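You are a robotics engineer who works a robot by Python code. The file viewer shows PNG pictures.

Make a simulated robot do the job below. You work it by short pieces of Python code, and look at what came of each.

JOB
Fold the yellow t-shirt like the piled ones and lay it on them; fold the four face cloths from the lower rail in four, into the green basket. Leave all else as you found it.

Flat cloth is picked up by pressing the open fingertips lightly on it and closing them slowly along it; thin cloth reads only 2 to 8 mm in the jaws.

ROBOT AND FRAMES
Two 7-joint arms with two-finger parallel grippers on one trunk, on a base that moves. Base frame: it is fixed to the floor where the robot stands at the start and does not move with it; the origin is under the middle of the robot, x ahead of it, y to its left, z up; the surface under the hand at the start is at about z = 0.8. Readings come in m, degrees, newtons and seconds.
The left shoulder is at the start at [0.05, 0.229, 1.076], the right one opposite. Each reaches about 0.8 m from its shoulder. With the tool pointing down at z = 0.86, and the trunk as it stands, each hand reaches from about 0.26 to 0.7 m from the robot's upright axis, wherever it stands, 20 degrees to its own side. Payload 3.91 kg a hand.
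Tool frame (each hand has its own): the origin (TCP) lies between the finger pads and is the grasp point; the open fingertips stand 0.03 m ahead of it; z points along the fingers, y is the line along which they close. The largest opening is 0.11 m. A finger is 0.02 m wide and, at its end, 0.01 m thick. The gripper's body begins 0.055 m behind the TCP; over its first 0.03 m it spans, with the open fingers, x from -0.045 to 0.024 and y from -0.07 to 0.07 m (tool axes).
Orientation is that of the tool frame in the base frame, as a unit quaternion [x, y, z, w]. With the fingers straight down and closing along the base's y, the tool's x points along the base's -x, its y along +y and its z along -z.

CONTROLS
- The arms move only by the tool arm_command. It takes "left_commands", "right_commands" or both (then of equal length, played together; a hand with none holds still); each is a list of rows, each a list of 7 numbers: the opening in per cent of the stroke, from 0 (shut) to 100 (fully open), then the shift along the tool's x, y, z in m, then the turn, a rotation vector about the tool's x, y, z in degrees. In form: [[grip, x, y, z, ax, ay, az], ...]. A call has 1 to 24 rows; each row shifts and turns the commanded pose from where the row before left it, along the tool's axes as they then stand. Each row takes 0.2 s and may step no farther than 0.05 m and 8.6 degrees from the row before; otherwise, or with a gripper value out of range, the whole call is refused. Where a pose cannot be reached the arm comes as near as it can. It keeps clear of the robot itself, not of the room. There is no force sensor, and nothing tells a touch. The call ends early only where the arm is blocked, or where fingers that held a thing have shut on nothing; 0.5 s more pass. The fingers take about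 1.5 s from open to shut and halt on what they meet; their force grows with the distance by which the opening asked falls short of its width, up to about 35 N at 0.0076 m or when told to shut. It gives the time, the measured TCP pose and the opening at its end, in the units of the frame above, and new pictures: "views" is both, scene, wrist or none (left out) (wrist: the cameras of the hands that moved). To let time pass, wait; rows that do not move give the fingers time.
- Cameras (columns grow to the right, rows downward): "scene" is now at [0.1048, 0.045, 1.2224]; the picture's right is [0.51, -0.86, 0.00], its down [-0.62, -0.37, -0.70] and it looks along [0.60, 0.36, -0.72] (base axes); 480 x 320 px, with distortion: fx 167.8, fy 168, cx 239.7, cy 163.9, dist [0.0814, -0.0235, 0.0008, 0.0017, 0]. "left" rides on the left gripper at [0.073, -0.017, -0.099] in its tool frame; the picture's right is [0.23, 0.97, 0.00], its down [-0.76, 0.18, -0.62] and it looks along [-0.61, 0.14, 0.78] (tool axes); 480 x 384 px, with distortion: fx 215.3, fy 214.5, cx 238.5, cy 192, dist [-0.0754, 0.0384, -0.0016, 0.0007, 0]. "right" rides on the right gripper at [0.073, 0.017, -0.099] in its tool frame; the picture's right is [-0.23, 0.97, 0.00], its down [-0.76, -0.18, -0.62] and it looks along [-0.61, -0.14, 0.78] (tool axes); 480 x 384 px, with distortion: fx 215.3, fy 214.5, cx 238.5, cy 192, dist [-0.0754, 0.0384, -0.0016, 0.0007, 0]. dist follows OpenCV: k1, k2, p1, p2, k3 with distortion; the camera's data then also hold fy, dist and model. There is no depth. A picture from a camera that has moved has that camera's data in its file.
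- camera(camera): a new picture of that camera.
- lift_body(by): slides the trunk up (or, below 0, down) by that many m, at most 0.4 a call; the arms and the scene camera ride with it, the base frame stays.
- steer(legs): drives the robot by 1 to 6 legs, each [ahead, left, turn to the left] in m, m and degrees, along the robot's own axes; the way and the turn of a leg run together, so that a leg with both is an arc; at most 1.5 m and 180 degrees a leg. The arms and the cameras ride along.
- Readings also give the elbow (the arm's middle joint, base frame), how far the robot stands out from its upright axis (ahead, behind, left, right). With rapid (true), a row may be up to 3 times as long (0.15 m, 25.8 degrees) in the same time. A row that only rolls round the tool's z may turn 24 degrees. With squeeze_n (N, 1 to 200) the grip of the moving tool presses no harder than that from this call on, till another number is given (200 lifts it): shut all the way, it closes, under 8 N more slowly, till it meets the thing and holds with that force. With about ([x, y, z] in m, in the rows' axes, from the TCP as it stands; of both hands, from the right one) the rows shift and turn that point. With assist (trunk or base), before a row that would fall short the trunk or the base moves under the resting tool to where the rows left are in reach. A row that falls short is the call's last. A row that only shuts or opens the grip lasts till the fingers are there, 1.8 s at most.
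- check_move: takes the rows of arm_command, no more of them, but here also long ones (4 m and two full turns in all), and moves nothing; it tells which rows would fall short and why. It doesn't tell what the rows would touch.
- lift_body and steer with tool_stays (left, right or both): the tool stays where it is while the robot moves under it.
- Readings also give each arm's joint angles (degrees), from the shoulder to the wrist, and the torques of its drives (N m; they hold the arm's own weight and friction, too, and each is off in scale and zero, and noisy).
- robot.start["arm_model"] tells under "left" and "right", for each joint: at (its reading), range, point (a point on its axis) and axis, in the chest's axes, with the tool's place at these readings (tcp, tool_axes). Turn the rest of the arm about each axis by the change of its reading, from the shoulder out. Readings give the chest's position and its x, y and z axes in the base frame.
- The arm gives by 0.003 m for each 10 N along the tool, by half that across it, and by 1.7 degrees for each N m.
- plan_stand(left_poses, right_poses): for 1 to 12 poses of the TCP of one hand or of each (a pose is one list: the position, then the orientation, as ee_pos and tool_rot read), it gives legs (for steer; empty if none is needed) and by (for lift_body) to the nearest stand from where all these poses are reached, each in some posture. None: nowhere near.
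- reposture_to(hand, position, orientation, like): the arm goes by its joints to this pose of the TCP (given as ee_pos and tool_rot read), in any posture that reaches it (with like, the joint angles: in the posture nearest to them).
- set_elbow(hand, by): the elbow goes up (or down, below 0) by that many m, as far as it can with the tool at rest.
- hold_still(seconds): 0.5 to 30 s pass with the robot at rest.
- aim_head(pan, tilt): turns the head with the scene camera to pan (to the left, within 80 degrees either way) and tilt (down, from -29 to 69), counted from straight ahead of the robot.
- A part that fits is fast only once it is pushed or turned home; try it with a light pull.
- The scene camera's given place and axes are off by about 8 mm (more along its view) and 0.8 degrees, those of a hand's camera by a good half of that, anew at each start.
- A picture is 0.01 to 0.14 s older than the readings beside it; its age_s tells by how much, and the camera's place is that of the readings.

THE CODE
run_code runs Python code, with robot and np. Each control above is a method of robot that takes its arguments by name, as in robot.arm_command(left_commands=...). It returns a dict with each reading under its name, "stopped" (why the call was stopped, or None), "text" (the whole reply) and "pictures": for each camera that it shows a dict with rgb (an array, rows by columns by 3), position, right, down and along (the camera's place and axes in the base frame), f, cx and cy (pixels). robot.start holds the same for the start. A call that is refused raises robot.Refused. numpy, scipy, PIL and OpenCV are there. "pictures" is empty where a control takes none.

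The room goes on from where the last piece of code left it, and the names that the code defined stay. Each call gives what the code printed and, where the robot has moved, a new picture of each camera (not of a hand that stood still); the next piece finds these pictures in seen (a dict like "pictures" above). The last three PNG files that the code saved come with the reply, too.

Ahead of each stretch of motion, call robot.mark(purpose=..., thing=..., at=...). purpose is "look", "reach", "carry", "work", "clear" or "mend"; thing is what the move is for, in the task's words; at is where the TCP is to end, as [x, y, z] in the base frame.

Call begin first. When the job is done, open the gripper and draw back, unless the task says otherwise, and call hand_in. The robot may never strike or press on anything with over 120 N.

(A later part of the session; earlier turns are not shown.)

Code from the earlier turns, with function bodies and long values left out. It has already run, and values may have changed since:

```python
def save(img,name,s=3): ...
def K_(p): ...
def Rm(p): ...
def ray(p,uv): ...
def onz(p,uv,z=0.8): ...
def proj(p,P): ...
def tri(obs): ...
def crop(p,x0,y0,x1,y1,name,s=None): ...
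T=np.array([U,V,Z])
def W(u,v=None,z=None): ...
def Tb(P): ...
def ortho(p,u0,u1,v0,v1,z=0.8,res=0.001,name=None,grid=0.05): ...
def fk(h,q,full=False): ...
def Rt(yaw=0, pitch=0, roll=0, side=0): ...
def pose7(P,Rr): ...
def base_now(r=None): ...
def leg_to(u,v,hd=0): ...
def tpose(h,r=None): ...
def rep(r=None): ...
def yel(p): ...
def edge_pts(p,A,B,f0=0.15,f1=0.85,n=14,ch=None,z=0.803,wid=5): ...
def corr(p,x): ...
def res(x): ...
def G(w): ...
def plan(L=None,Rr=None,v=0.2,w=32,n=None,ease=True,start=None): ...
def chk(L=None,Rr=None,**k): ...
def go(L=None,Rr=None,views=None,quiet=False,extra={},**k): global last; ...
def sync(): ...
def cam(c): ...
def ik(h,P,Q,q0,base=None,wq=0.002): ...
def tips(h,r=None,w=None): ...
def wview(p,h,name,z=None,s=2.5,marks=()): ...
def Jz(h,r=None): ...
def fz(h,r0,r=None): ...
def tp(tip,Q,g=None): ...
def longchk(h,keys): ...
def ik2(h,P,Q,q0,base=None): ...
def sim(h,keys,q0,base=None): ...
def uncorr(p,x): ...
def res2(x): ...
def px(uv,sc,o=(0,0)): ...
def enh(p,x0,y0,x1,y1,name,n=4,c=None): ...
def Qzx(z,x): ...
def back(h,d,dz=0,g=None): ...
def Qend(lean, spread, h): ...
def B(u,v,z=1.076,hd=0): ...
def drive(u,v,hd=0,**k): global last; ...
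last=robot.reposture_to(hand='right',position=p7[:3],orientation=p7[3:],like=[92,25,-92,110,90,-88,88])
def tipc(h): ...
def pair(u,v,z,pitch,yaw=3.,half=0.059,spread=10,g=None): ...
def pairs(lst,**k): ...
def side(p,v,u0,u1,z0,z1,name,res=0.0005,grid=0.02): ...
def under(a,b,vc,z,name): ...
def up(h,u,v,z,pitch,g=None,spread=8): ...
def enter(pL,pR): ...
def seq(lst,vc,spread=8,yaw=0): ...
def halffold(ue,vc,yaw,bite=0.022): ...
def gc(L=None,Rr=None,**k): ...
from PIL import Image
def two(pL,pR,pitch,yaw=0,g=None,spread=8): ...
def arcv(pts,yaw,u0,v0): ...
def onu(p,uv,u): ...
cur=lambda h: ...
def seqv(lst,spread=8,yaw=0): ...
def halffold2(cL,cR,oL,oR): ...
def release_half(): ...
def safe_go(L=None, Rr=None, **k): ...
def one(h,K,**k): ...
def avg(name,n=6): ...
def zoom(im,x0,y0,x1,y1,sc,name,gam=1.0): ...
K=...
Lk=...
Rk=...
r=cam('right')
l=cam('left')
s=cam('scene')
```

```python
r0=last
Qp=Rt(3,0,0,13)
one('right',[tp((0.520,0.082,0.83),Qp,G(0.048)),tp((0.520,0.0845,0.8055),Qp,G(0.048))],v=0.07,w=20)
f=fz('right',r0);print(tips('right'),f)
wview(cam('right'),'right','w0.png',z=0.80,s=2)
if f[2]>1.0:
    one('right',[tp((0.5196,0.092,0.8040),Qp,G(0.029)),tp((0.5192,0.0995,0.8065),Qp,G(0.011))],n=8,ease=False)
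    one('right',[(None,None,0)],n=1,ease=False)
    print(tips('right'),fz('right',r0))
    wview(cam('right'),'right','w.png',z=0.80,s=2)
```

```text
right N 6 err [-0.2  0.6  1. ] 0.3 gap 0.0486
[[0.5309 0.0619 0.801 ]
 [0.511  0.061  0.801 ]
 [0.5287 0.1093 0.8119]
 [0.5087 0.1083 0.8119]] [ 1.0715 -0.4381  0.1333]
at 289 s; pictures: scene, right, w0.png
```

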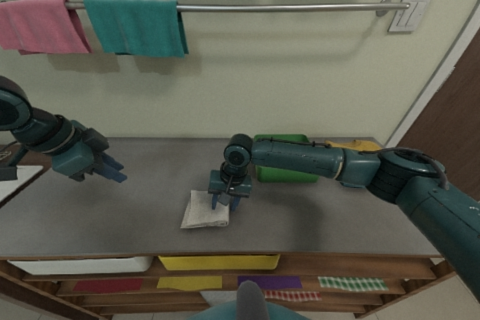

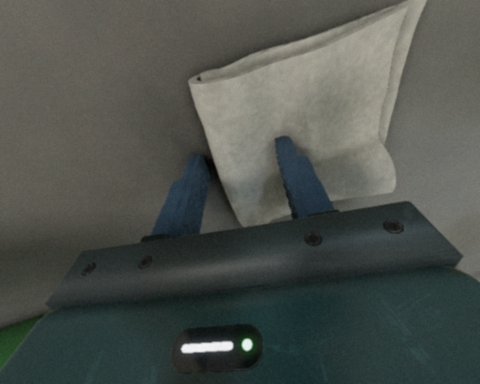

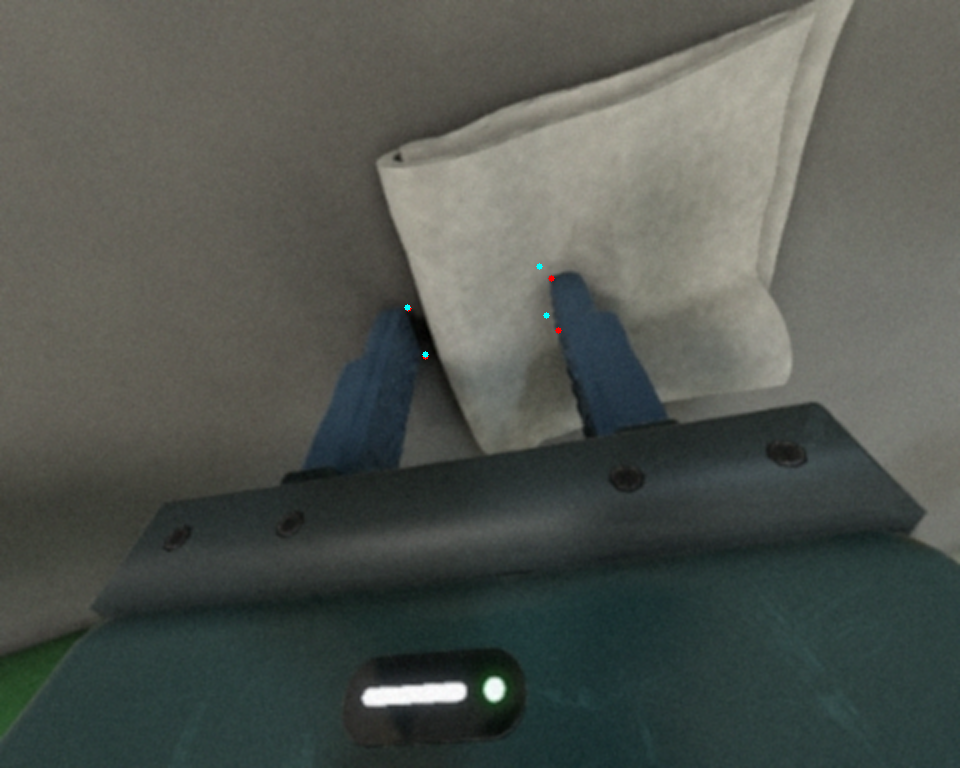

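```python
one('right',[tp((0.5198,0.0875,0.8035),Qp,G(0.040)),tp((0.5196,0.093,0.8035),Qp,G(0.027)),tp((0.5192,0.0995,0.8065),Qp,G(0.011))],n=8,ease=False)
one('right',[(None,None,0)],n=1,ease=False)
print(tips('right'),fz('right',r0))
wview(cam('right'),'right','w.png',z=0.80,s=2)
```

```text
right N 8 err [0.3 0.2 3.6] 0.1 gap 0.0123
!! stopped in row 8 (right hand): the held thing left the tool; the commanded pose is now the measured one time_s: 291.4
left_ee_pos: [0.3796, 0.4702, 0.9781]
left_tool_rot: [0.333, 0.923, 0.04, 0.187]
left_finger_gap: 0.0261
left_joint angles: [115.5, 77.2, -102.2, 122.7, 94.0, -76.9, -11.7]
left_joint torques: [7.93, -3.47, 6.12, -1.61, -0.09, 0.24, -0.06]
left_elbow: [0.037, 0.5999, 1.11]
right_ee_pos: [0.4635, 0.2531, 0.8393]
right_tool_rot: [-0.185, 0.976, 0.111, -0.022]
right_finger_gap: 0.0123
right_joint angles: [79.8, 10.9, -87.0, 89.8, 83.5, -78.5, 74.8]
right_joint torques: [13.15, -0.81, 5.69, 1.14, -0.05, 0.13, 0.07]
right_elbow: [0.4951, -0.087, 1.0231]
right joints allow a turn about
t 291.4 stopped stopped in row 8 (right hand): the held thing left the tool; the commanded pose is now the measured one base (array([0.0904, 0.0311, 1.0765]), np.float64(-0.4165546169513412))
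left [0.5092 0.3255 0.9781] z [ 0.34 -0.17 -0.93] x [-0.47  0.82 -0.32] gap 0.0261 
   q [115.5, 77.2, -102.2, 122.7, 94.0, -76.9, -11.7] elb [0.225 0.557 1.11 ] 
   tq [7.93, -3.47, 6.12, -1.61, -0.09, 0.24, -0.06]
right [0.5199 0.093  0.8393] z [-0.01  0.22 -0.97] x [-1.   -0.05  0.  ] gap 0.0123 
   q [79.8, 10.9, -87.0, 89.8, 83.5, -78.5, 74.8] elb [ 0.442 -0.24   1.023] 
   tq [13.15, -0.81, 5.69, 1.14, -0.05, 0.13, 0.07]
note: stopped in row 8 (right hand): the held thing left the tool; the commanded pose is now the measured one
right N 1 err [0.2 0.3 0.3] 0.3 gap 0.0093
[[0.53   0.0962 0.8093]
 [0.51   0.0951 0.8093]
 [0.5295 0.1052 0.8115]
 [0.5095 0.1041 0.8114]] [ 0.5472 -1.1126  2.6204]
at 293 s; pictures: scene, right, w.png
```

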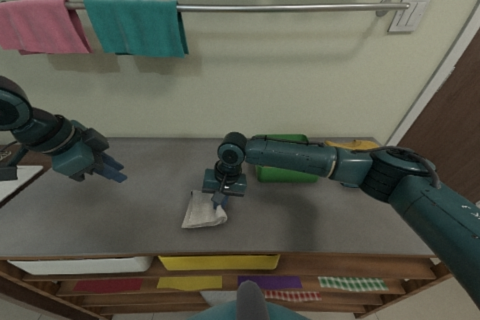

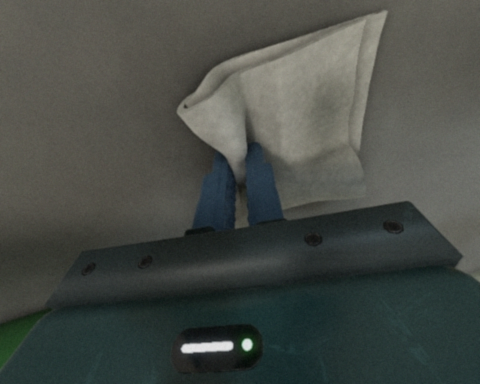

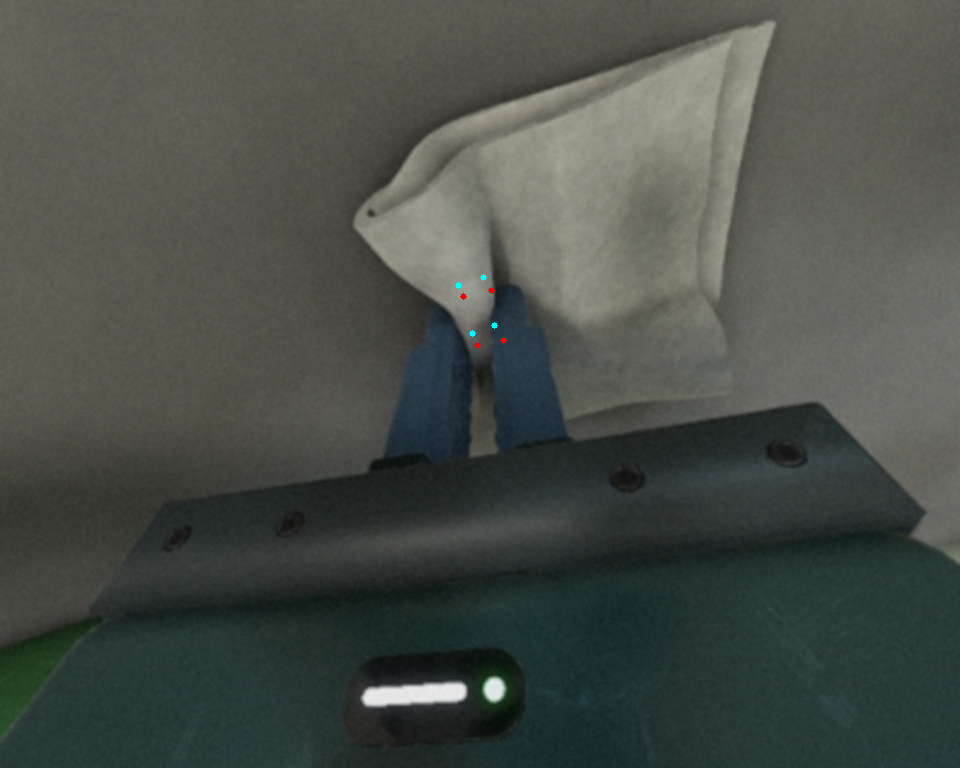

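```python
robot.mark(purpose='carry',thing='white face cloth',at=list(W(0.738,-0.204,0.855)))
K=[tp((0.519,0.107,0.845),Rt(3,0,0,11)),tp((0.520,0.122,0.90),Rt(3,0,0,6)),tp((0.555,0.095,0.965),Rt(2,3,0,2)),tp((0.655,-0.015,1.003),Rt(0,8,0,2)),tp((0.728,-0.10,0.988),Rt(0,10,0,3)),tp((0.735,-0.112,0.945),Rt(0,9,0,5))]
gc(None,K,v=0.15,w=36)
r=cam('right');s=cam('scene')
wview(r,'right','w.png',z=0.83,s=2)
zoom(avg('scene',4),235,90,345,200,8,'s.png')
ortho(r,0.60,0.88,-0.28,0.0,z=0.872,res=0.0004,name='o.png',grid=0.02);
```

```text
right N 18 err [ 0.7  0.2 -1.2] 0.3 gap 0.009
at 298 s; pictures: scene, right, w.png, s.png, o.png
```

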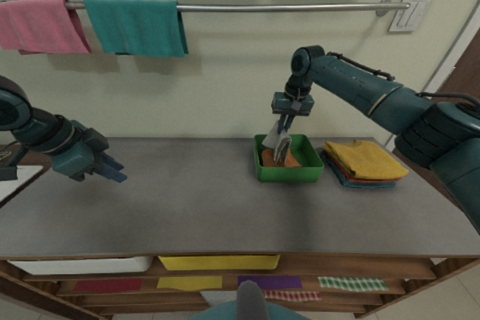

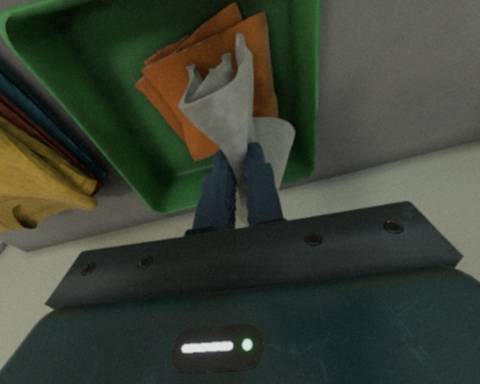

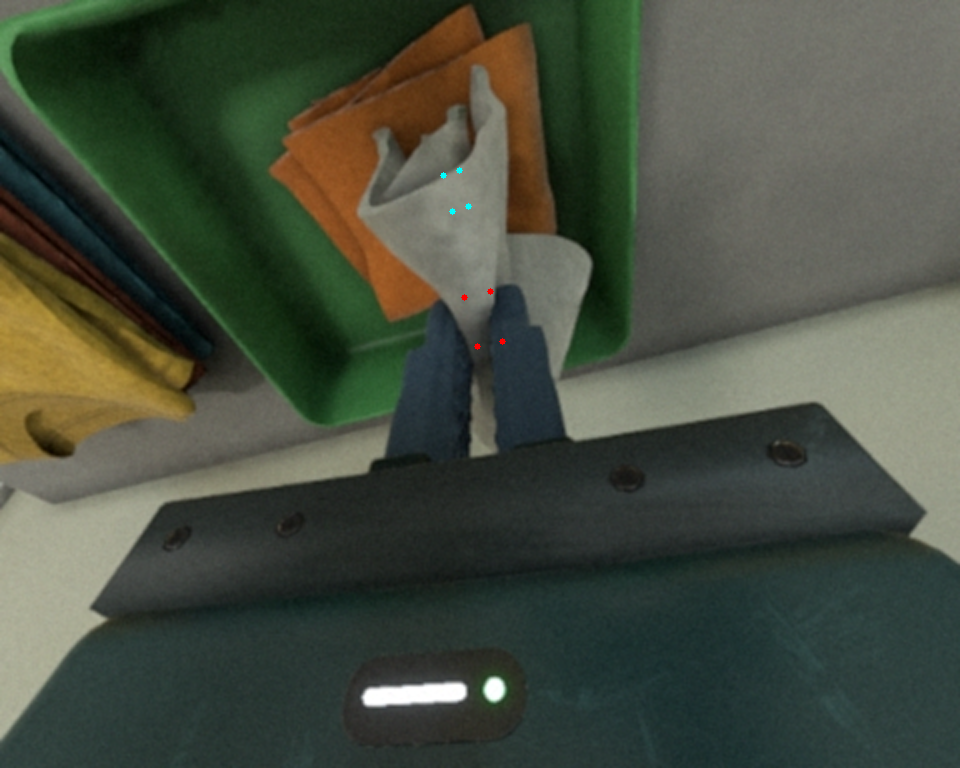

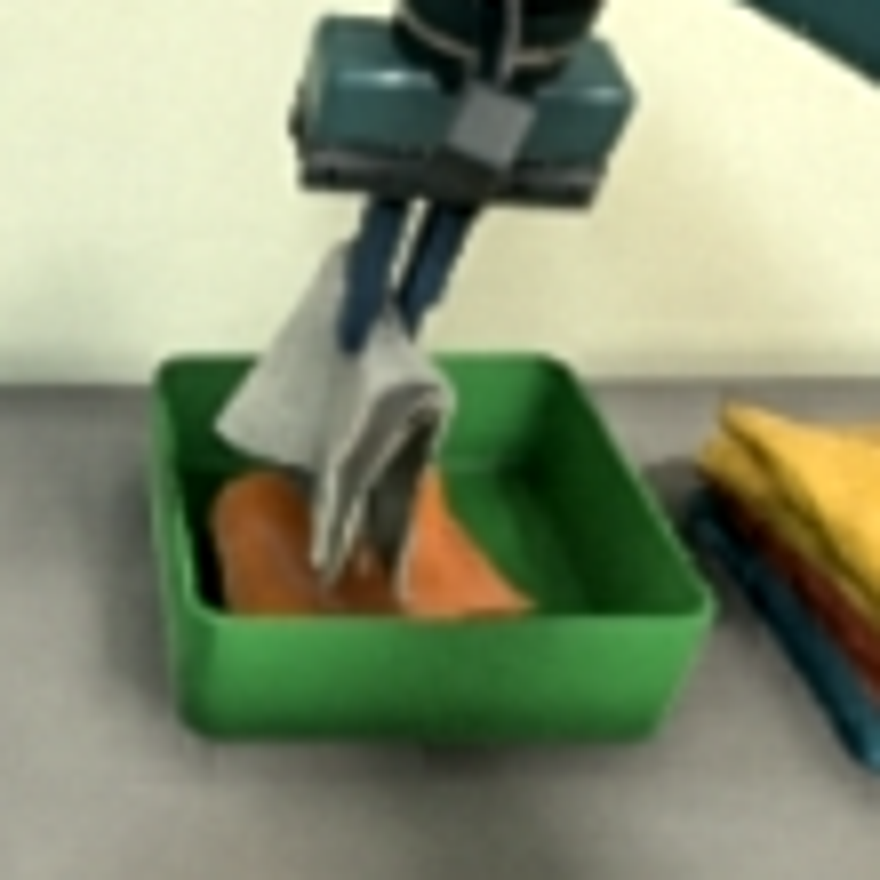

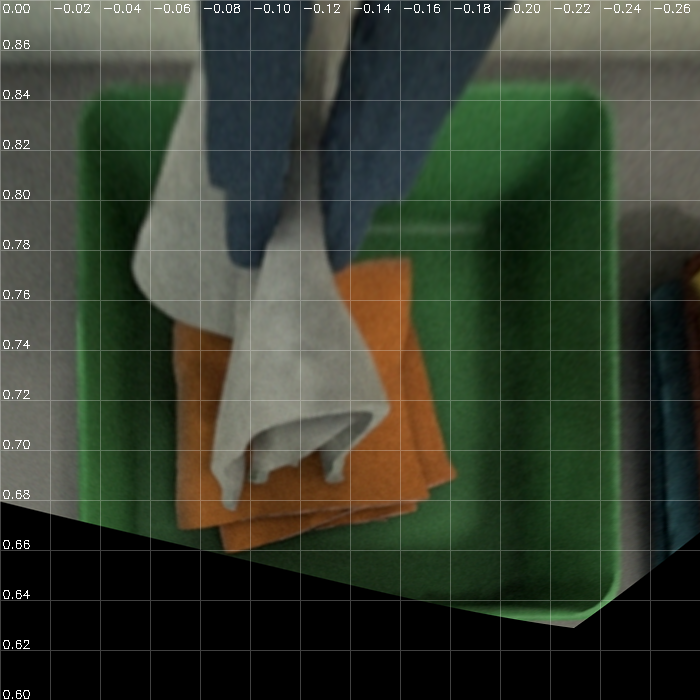

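```python
K=[tp((0.736,-0.114,0.924),Rt(0,8,0,13)),tp((0.738,-0.147,0.911),Rt(0,7,0,16)),tp((0.740,-0.180,0.884),Rt(0,6,0,16))]
gc(None,K,v=0.07,w=25)
r=cam('right');s=cam('scene')
wview(r,'right','w.png',z=0.83,s=2)
zoom(avg('scene',4),235,90,345,200,8,'s.png')
```

```text
right N 9 err [-0.1  0.  -1.6] 0.2 gap 0.009
at 300 s; pictures: scene, right, w.png, s.png
```

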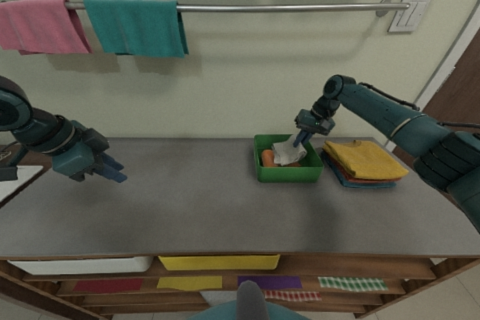

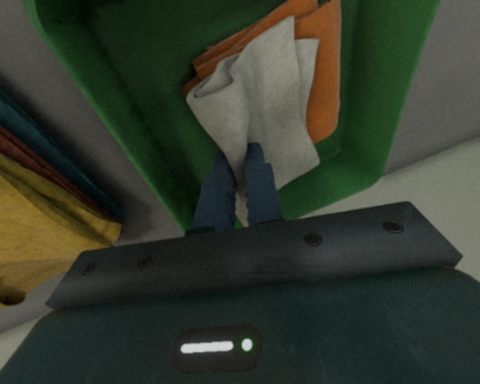

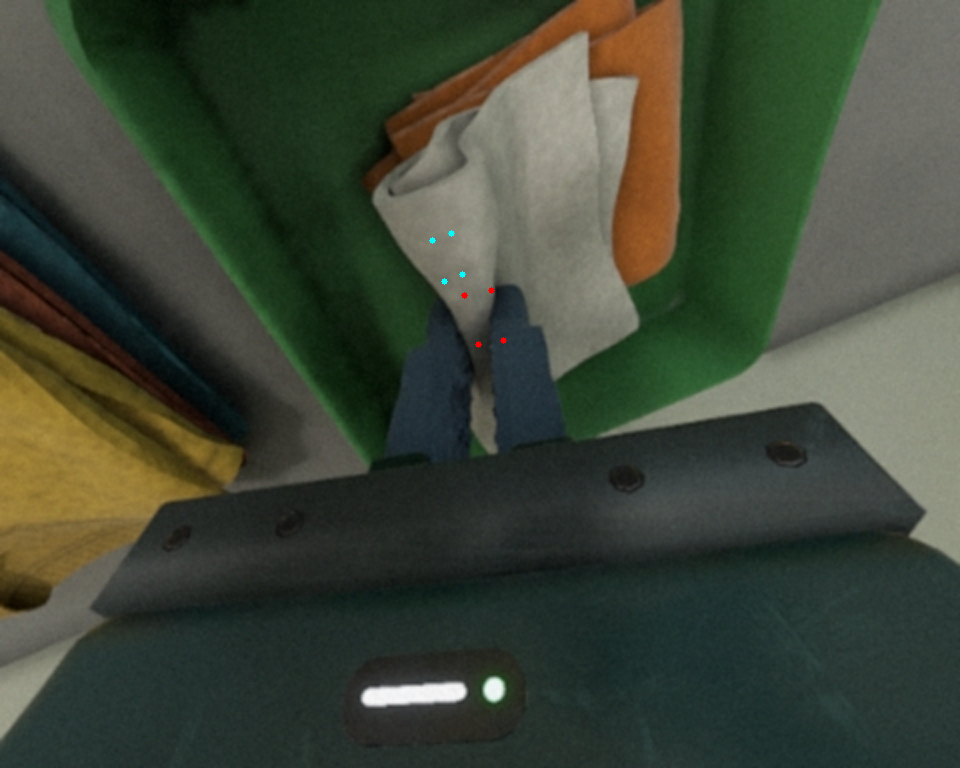

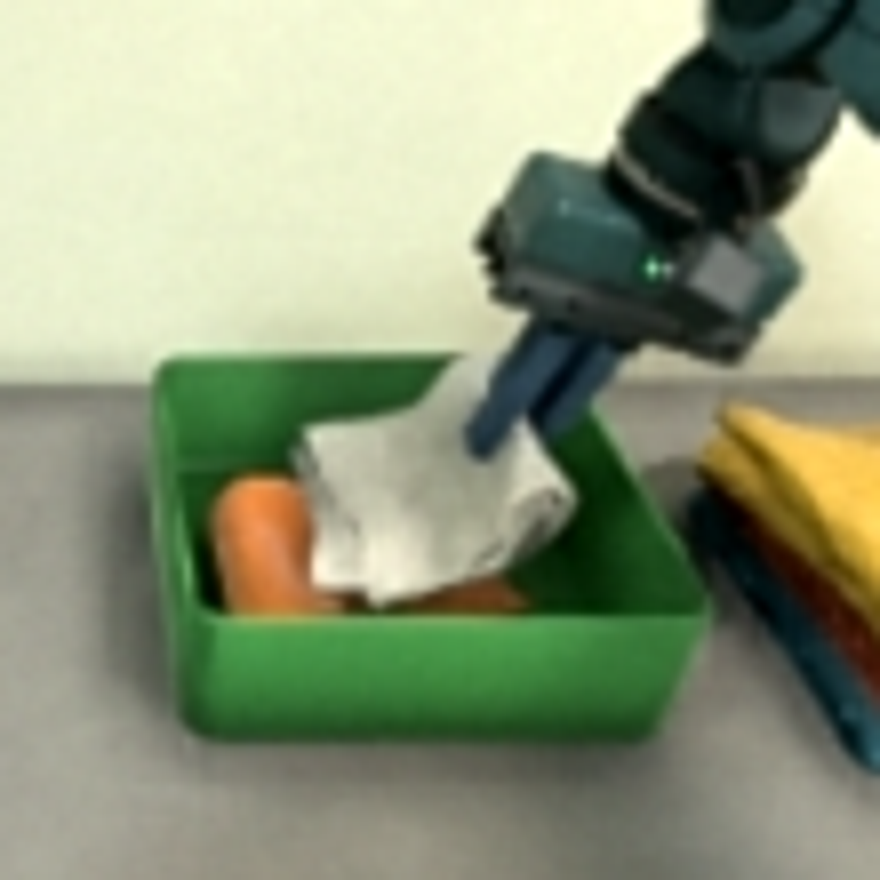

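```python
zoom(avg('right',8),170,0,340,200,5.5,'r.png',gam=0.8)
zoom(avg('scene',10),260,130,320,180,16,'s.png')
zoom(avg('left',6),100,150,260,260,6,'l.png')
```

```text
at 300 s; pictures: r.png, s.png, l.png
```

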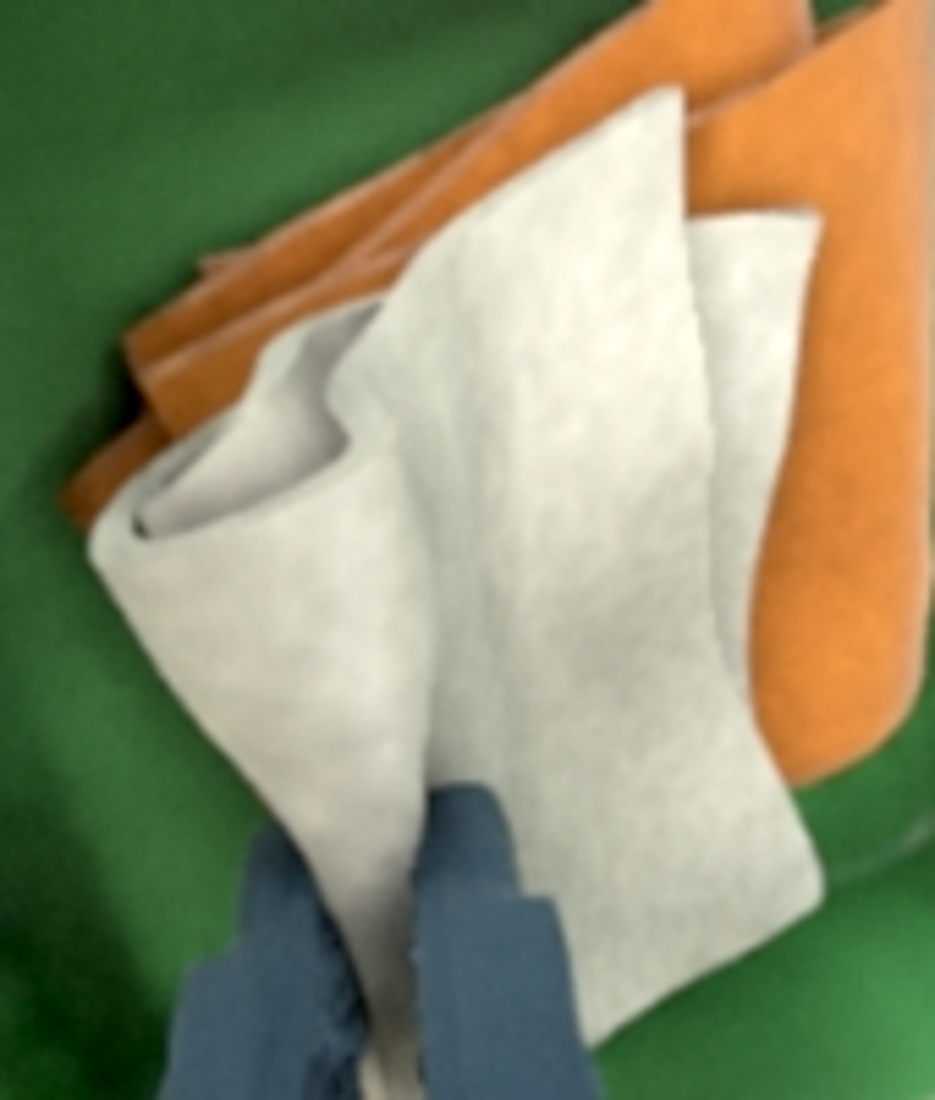

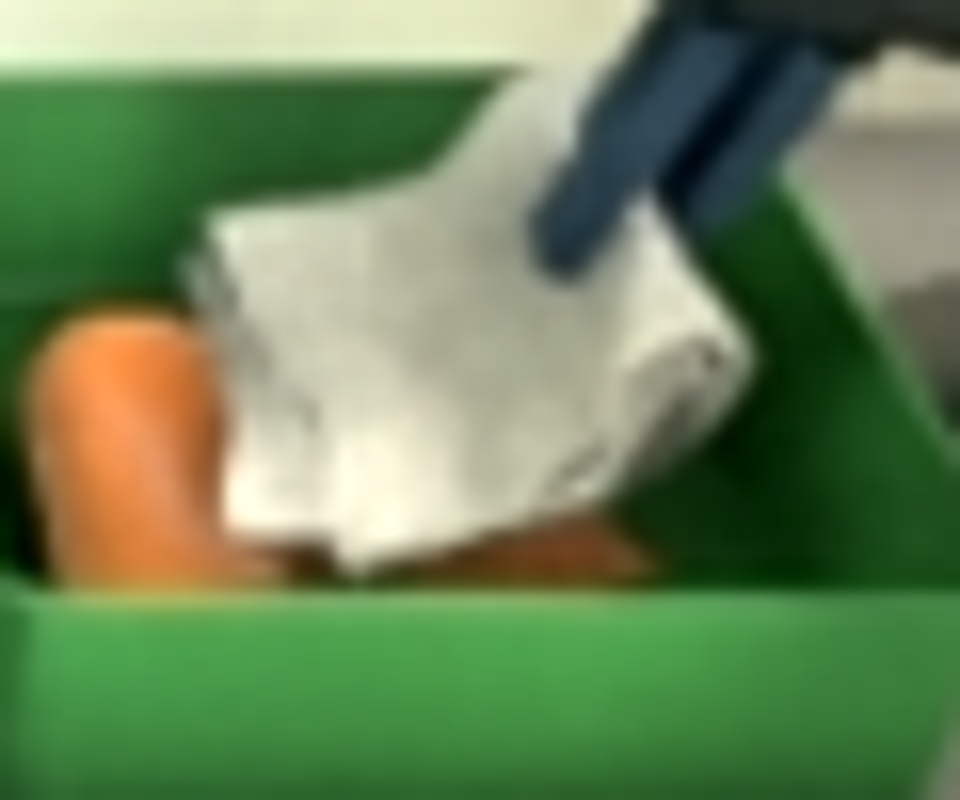

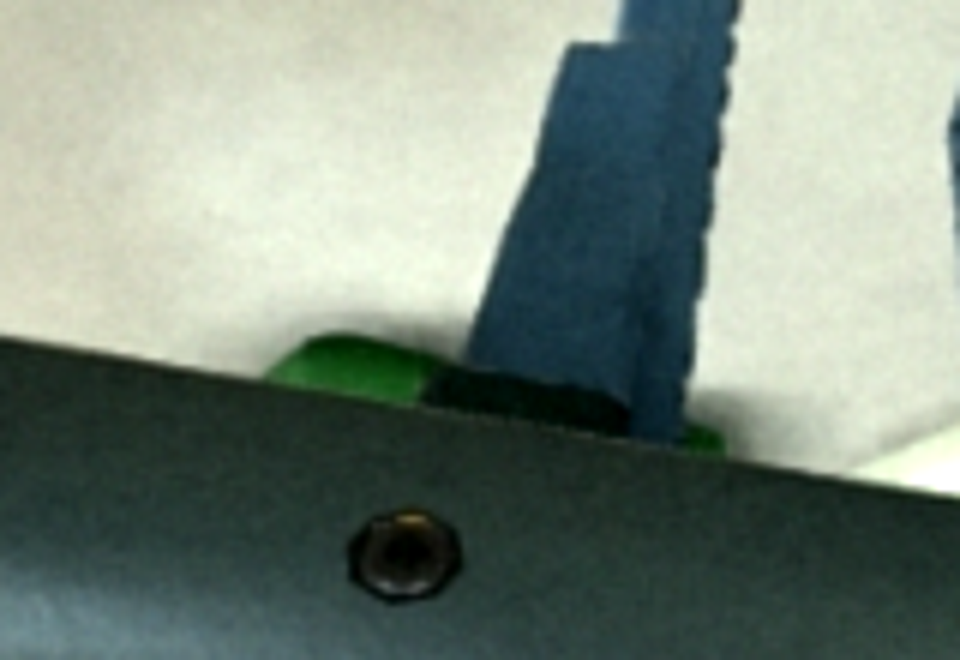

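```python
gc(None,[tp((0.741,-0.195,0.857),Rt(0,5,0,15)),tp((0.742,-0.198,0.833),Rt(0,5,0,14))],v=0.07,w=25)
robot.mark(purpose='clear',thing='white face cloth',at=list(W(0.66,-0.2,0.99)))
go(None,[back('right',0.003,0,G(0.026))],n=3,ease=False,quiet=True)
gc(None,[back('right',0.045,0,G(0.028)),tp((0.722,-0.208,0.925),Rt(0,14,-10,12)),tp((0.675,-0.19,0.97),Rt(0,26,-35,10))],v=0.16,w=40)
r=cam('right');s=cam('scene')
wview(r,'right','w.png',s=2)
zoom(avg('scene',6),245,120,330,190,11,'s.png')
ortho(r,0.60,0.88,-0.28,0.0,z=0.835,res=0.0004,name='o.png',grid=0.02);
```

```text
right N 6 err [-0.   0.2 -1.4] 0.2 gap 0.009
right N 9 err [ 0.1  0.2 -1.3] 0.3 gap 0.0261
at 310 s; pictures: scene, right, w.png, s.png, o.png
```

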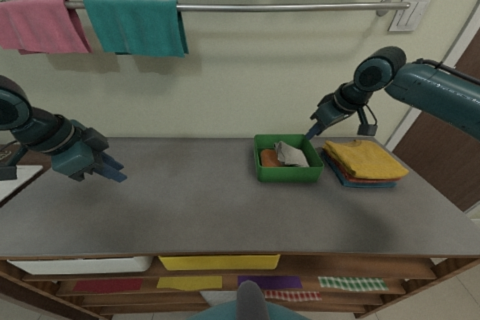

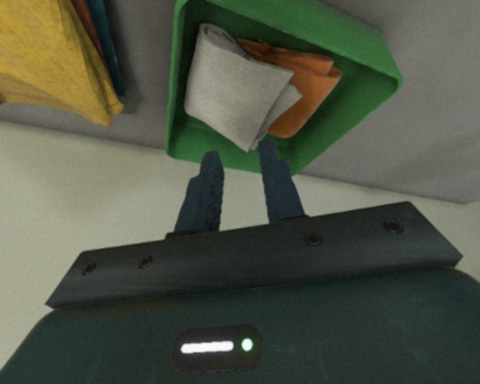

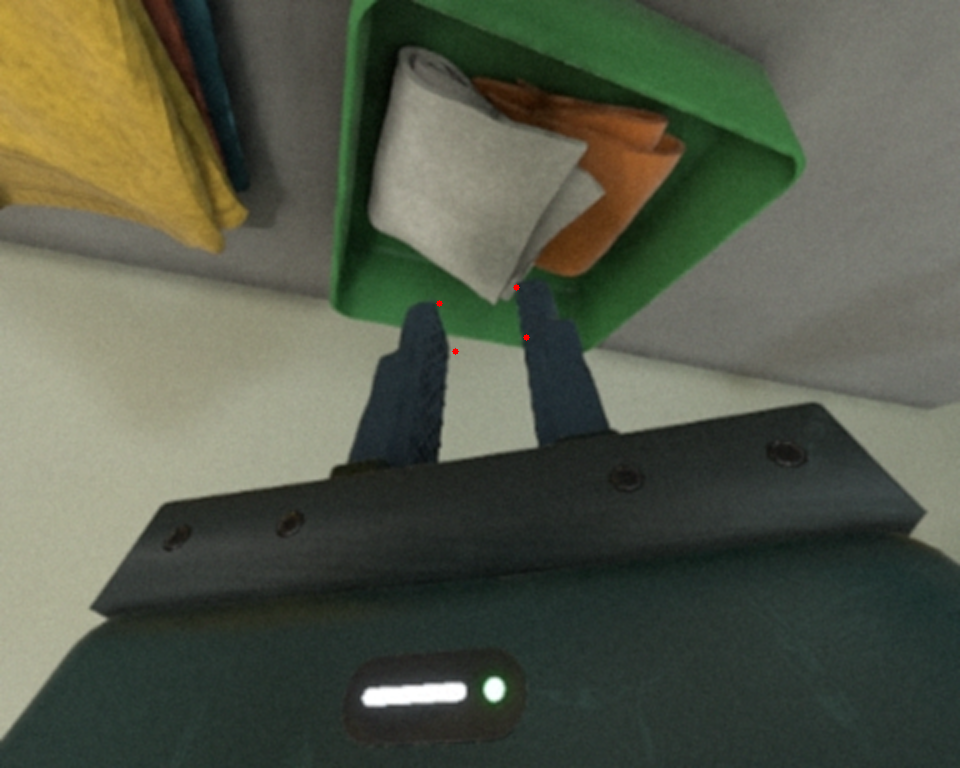

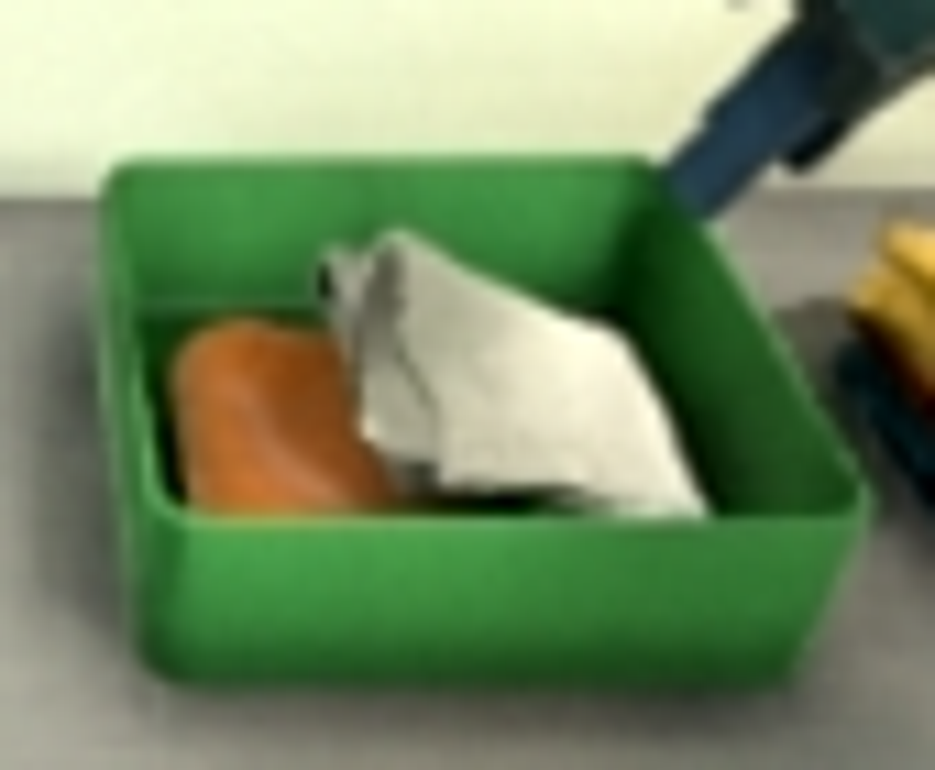

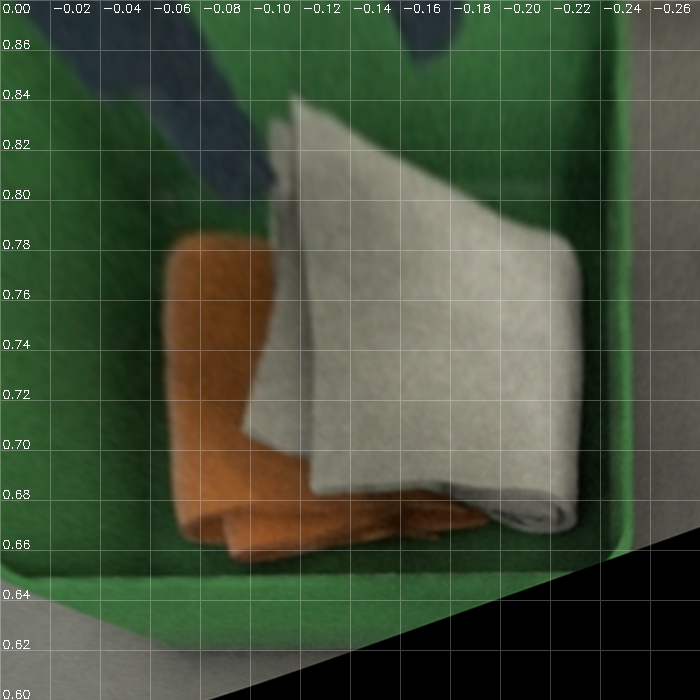

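```python
zoom(avg('right',8),170,10,350,165,6,'r.png',gam=0.75)
for a_,b_ in [((398,230),(494,302)),((441,485),(586,146)),((363,437),(605,192)),((620,330),(372,222)),((335,248),(508,300))]:
    X,e=tri([(s,px(a_,11,(245,120))),(r,px(b_,2,(0,0)))]);print(Tb(X),e)
```

```text
[ 0.7963 -0.1354  0.8683] [array([0. , 0.2]), array([-0. ,  0.7])]
[ 0.6774 -0.1308  0.8469] [array([0., 0.]), array([0. , 0.1])]
[ 0.6953 -0.1077  0.8525] [array([0., 0.]), array([0. , 0.2])]
[ 0.7943 -0.2269  0.8238] [array([0.2, 0.4]), array([0.3, 1.4])]
[ 0.8116 -0.1171  0.8513] [array([0. , 0.1]), array([-0. ,  0.3])]
at 310 s; pictures: r.png
```

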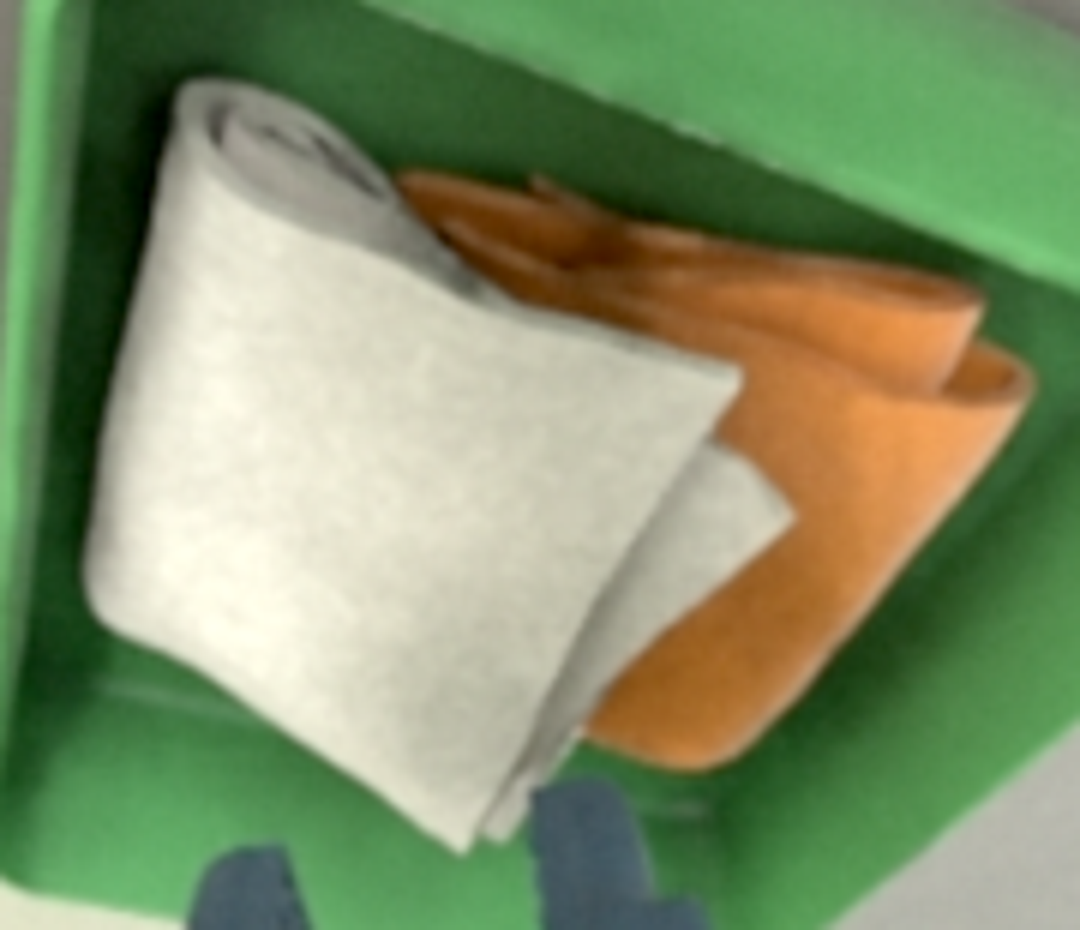

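```python
def fakecam(h,key):
    P,Q=tpose(h);p=cam(h)
    Pn,Qn=key[0],key[1];D=Qn*Q.inv()
    q=dict(p)
    q['position']=list((Pn+D.apply(Tb(np.array(p['position']))-P))@T)
    for k in('right','down','along'): q[k]=list(D.apply(Tb(np.array(p[k])))@T)
    return q
pts=np.array([[0.68,-0.12,0.84],[0.80,-0.12,0.85],[0.74,-0.12,0.83]])
for key in [tp((0.68,0.07,0.945),Rt(0,25,50,-12)),tp((0.70,0.03,0.93),Rt(0,22,55,-20)),tp((0.72,0.0,0.925),Rt(0,22,65,-22)),tp((0.70,0.03,0.93),Rt(0,22,35,-20))]:
    q=fakecam('left',key);print(np.round(Tb(np.array(q['position'])),3),np.round(proj(q,pts@T)).tolist())
```

```text
[0.574 0.127 1.024] [[113.0, 142.0], [181.0, 180.0], [152.0, 155.0]]
[0.602 0.104 1.005] [[132.0, 123.0], [205.0, 169.0], [175.0, 140.0]]
[0.63  0.086 0.997] [[135.0, 120.0], [222.0, 161.0], [184.0, 133.0]]
[0.591 0.082 1.008] [[120.0, 82.0], [181.0, 155.0], [159.0, 115.0]]
at 310 s; pictures: none, as the robot has not moved
```

```python
robot.mark(purpose='look',thing='white face cloth',at=list(W(0.68,0.058,0.96)))
gc([tp((0.69,0.05,0.935),Rt(0,24,44,-16))],None,v=0.2,w=40)
l=cam('left')
zoom(avg('left',8),60,40,240,210,6,'l.png',gam=0.75)
```

```text
left N 10 err [-0.2  0.6  0.4] 0.4 gap 0.0261
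at 312 s; pictures: scene, left, l.png
```

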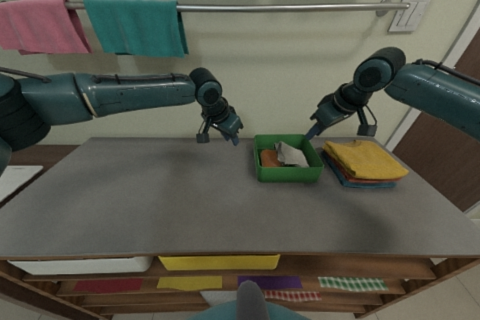

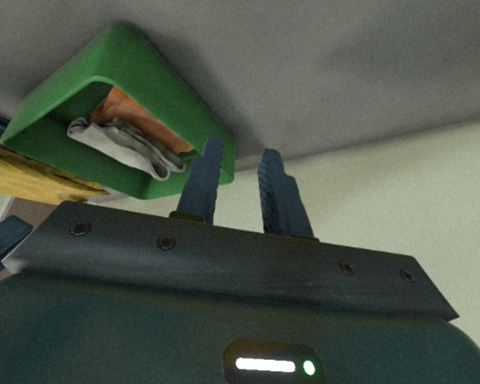

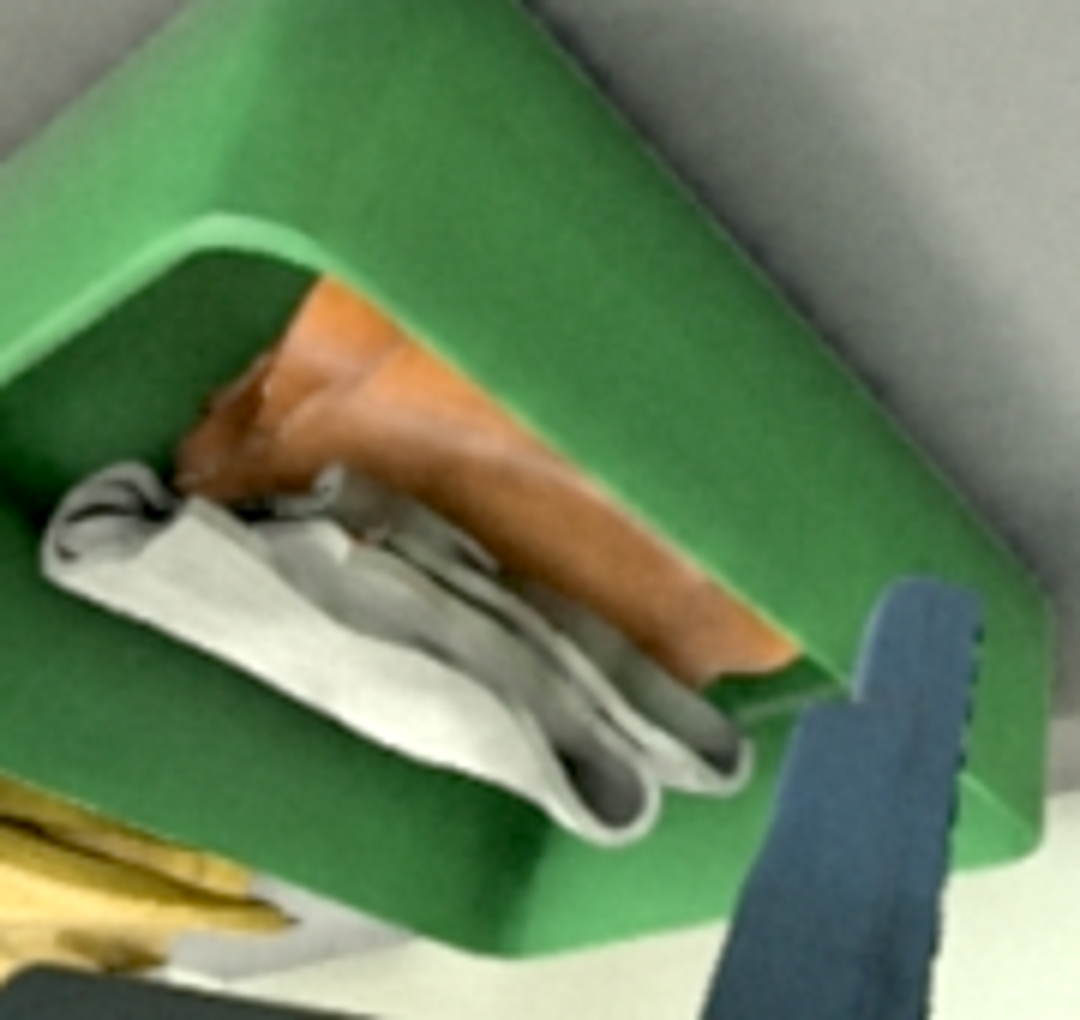

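```python
A=avg('left',16)
zoom(A,85,100,175,165,12,'l.png',gam=0.6)
S=avg('scene',16)
zoom(S,268,145,308,172,24,'s.png',gam=0.7)
s=cam('scene');r=cam('right')
for nm,a_,b_ in [('top',(196,497),(586,146)),('third',(345,545),(605,192))]:
    X,e=tri([(l,px(a_,6,(60,40))),(r,px(b_,2,(0,0)))]);print(nm,Tb(X),e)
for z in (0.825,0.835,0.845): print(z,Tb(onz(l,px((332,468),6,(60,40)),z)[0]),Tb(onz(l,px((500,572),6,(60,40)),z)[0]),Tb(onz(l,px((700,695),6,(60,40)),z)[0]))
```

```text
top [ 0.6699 -0.135   0.8536] [array([1.9, 2.5]), array([ 1.4, -3.3])]
third [ 0.6877 -0.113   0.8593] [array([1.2, 1.9]), array([ 0.9, -2.2])]
0.825 [ 0.6901 -0.1384  0.825 ] [ 0.7316 -0.1345  0.825 ] [ 0.7938 -0.1284  0.825 ]
0.835 [ 0.6843 -0.1253  0.835 ] [ 0.7236 -0.1216  0.835 ] [ 0.7825 -0.1159  0.835 ]
0.845 [ 0.6786 -0.1122  0.845 ] [ 0.7156 -0.1088  0.845 ] [ 0.7713 -0.1033  0.845 ]
at 312 s; pictures: l.png, s.png
```

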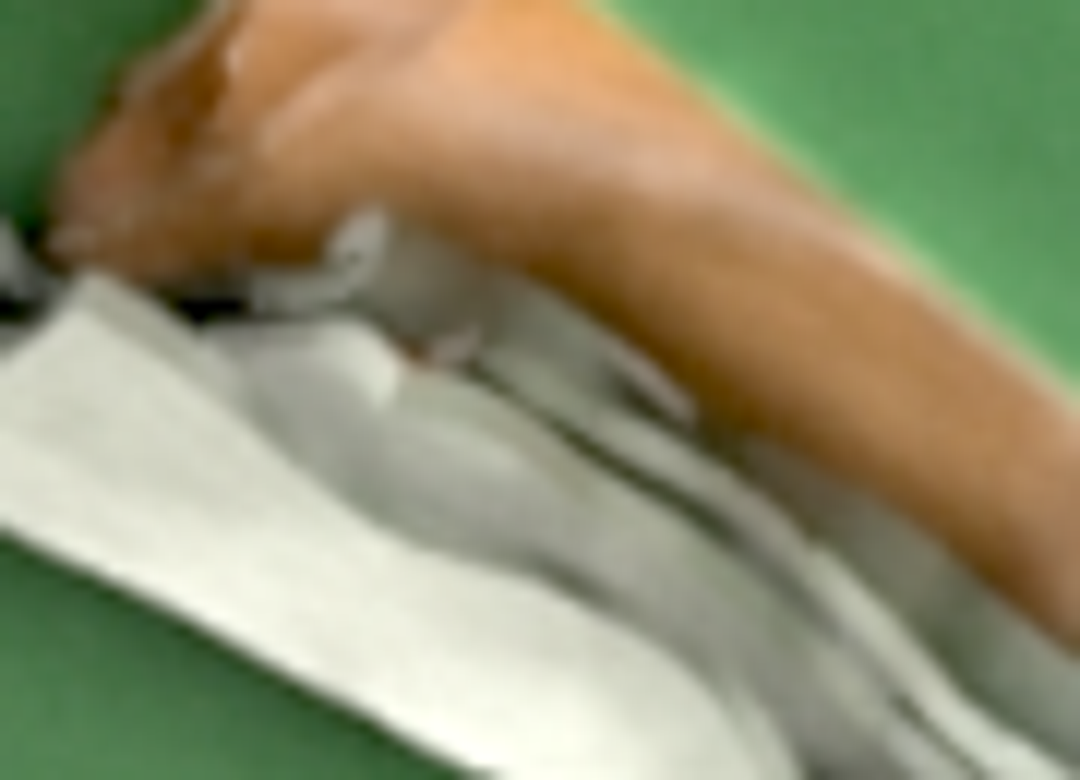

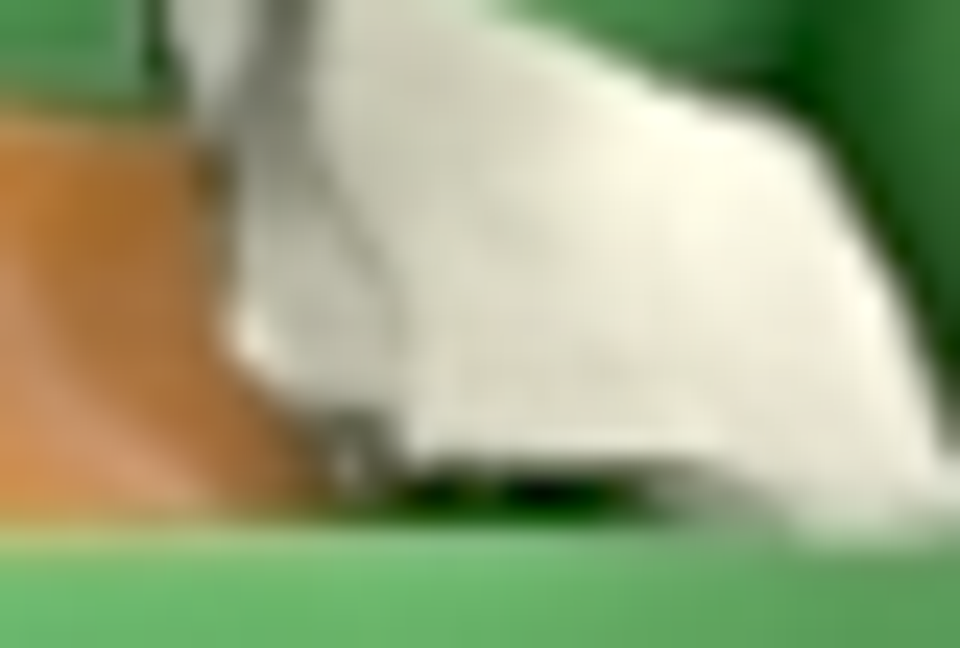

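```python
robot.mark(purpose='reach',thing='teal face cloth',at=list(W(0.81,0.32,1.145)))
drive(0.09,0.278)
s=cam('scene')
Image.fromarray(s['rgb'][0:110,120:320]).resize((1200,660),Image.LANCZOS).save('l.png')
```

```text
base (array([0.0908, 0.2767, 1.0766]), np.float64(-0.14477455547287477)) None
at 315 s; pictures: scene, right, left, l.png
```

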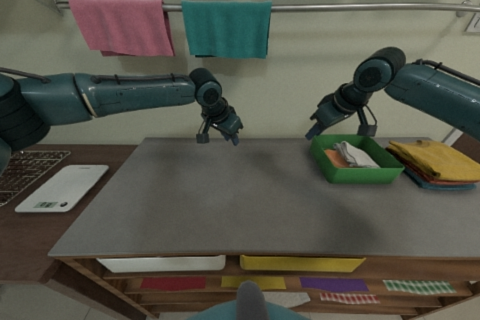

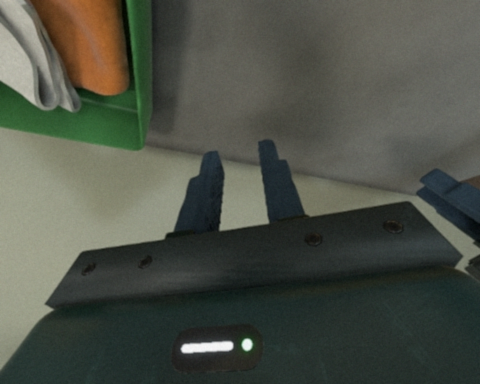

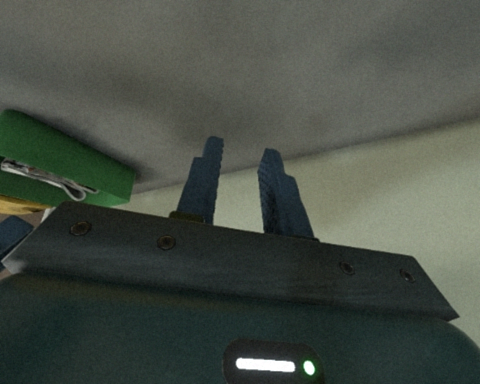

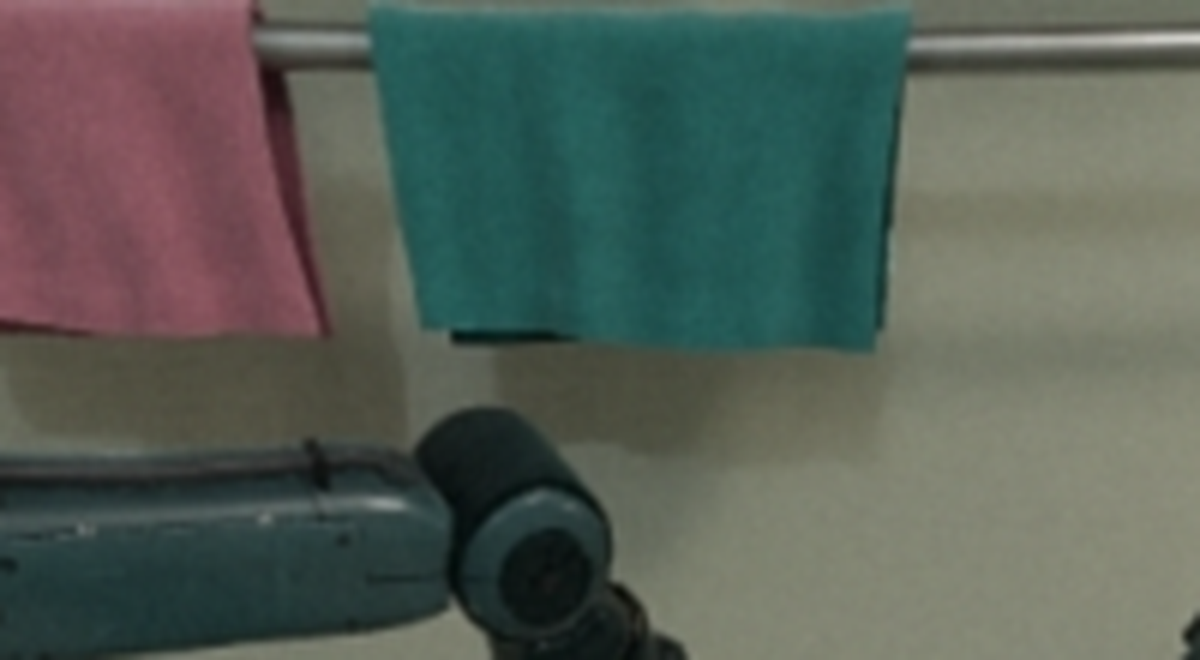

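```python
cs=[(422,327),(875,351)]
C=[onu(s,px(c,6,(120,0)),0.83) for c in cs];print(C)
vc=(C[0][1]+C[1][1])/2
Lk,Rk=pairs([(0.70,vc-0.03,1.02,76),(0.80,vc,1.110,126)],yaw=0,half=0.101,spread=8,g=G(0.028))
gc(Lk,Rk,v=0.2,w=40)
l=cam('left');r=cam('right');s=cam('scene')
under(l,r,vc,1.149,'a.png')
Image.fromarray(np.hstack([l['rgb'],r['rgb']])).resize((1440,576),Image.LANCZOS).save('w.png')
```

```text
[array([0.83  , 0.4344, 1.1534]), array([0.83  , 0.2033, 1.1457])]
left N 18 err [-0.8 -1.1  0.2] 0.3 gap 0.0261
right N 18 err [-0.4 -1.  -0.1] 0.2 gap 0.0261
at 319 s; pictures: scene, right, left, a.png, w.png
```

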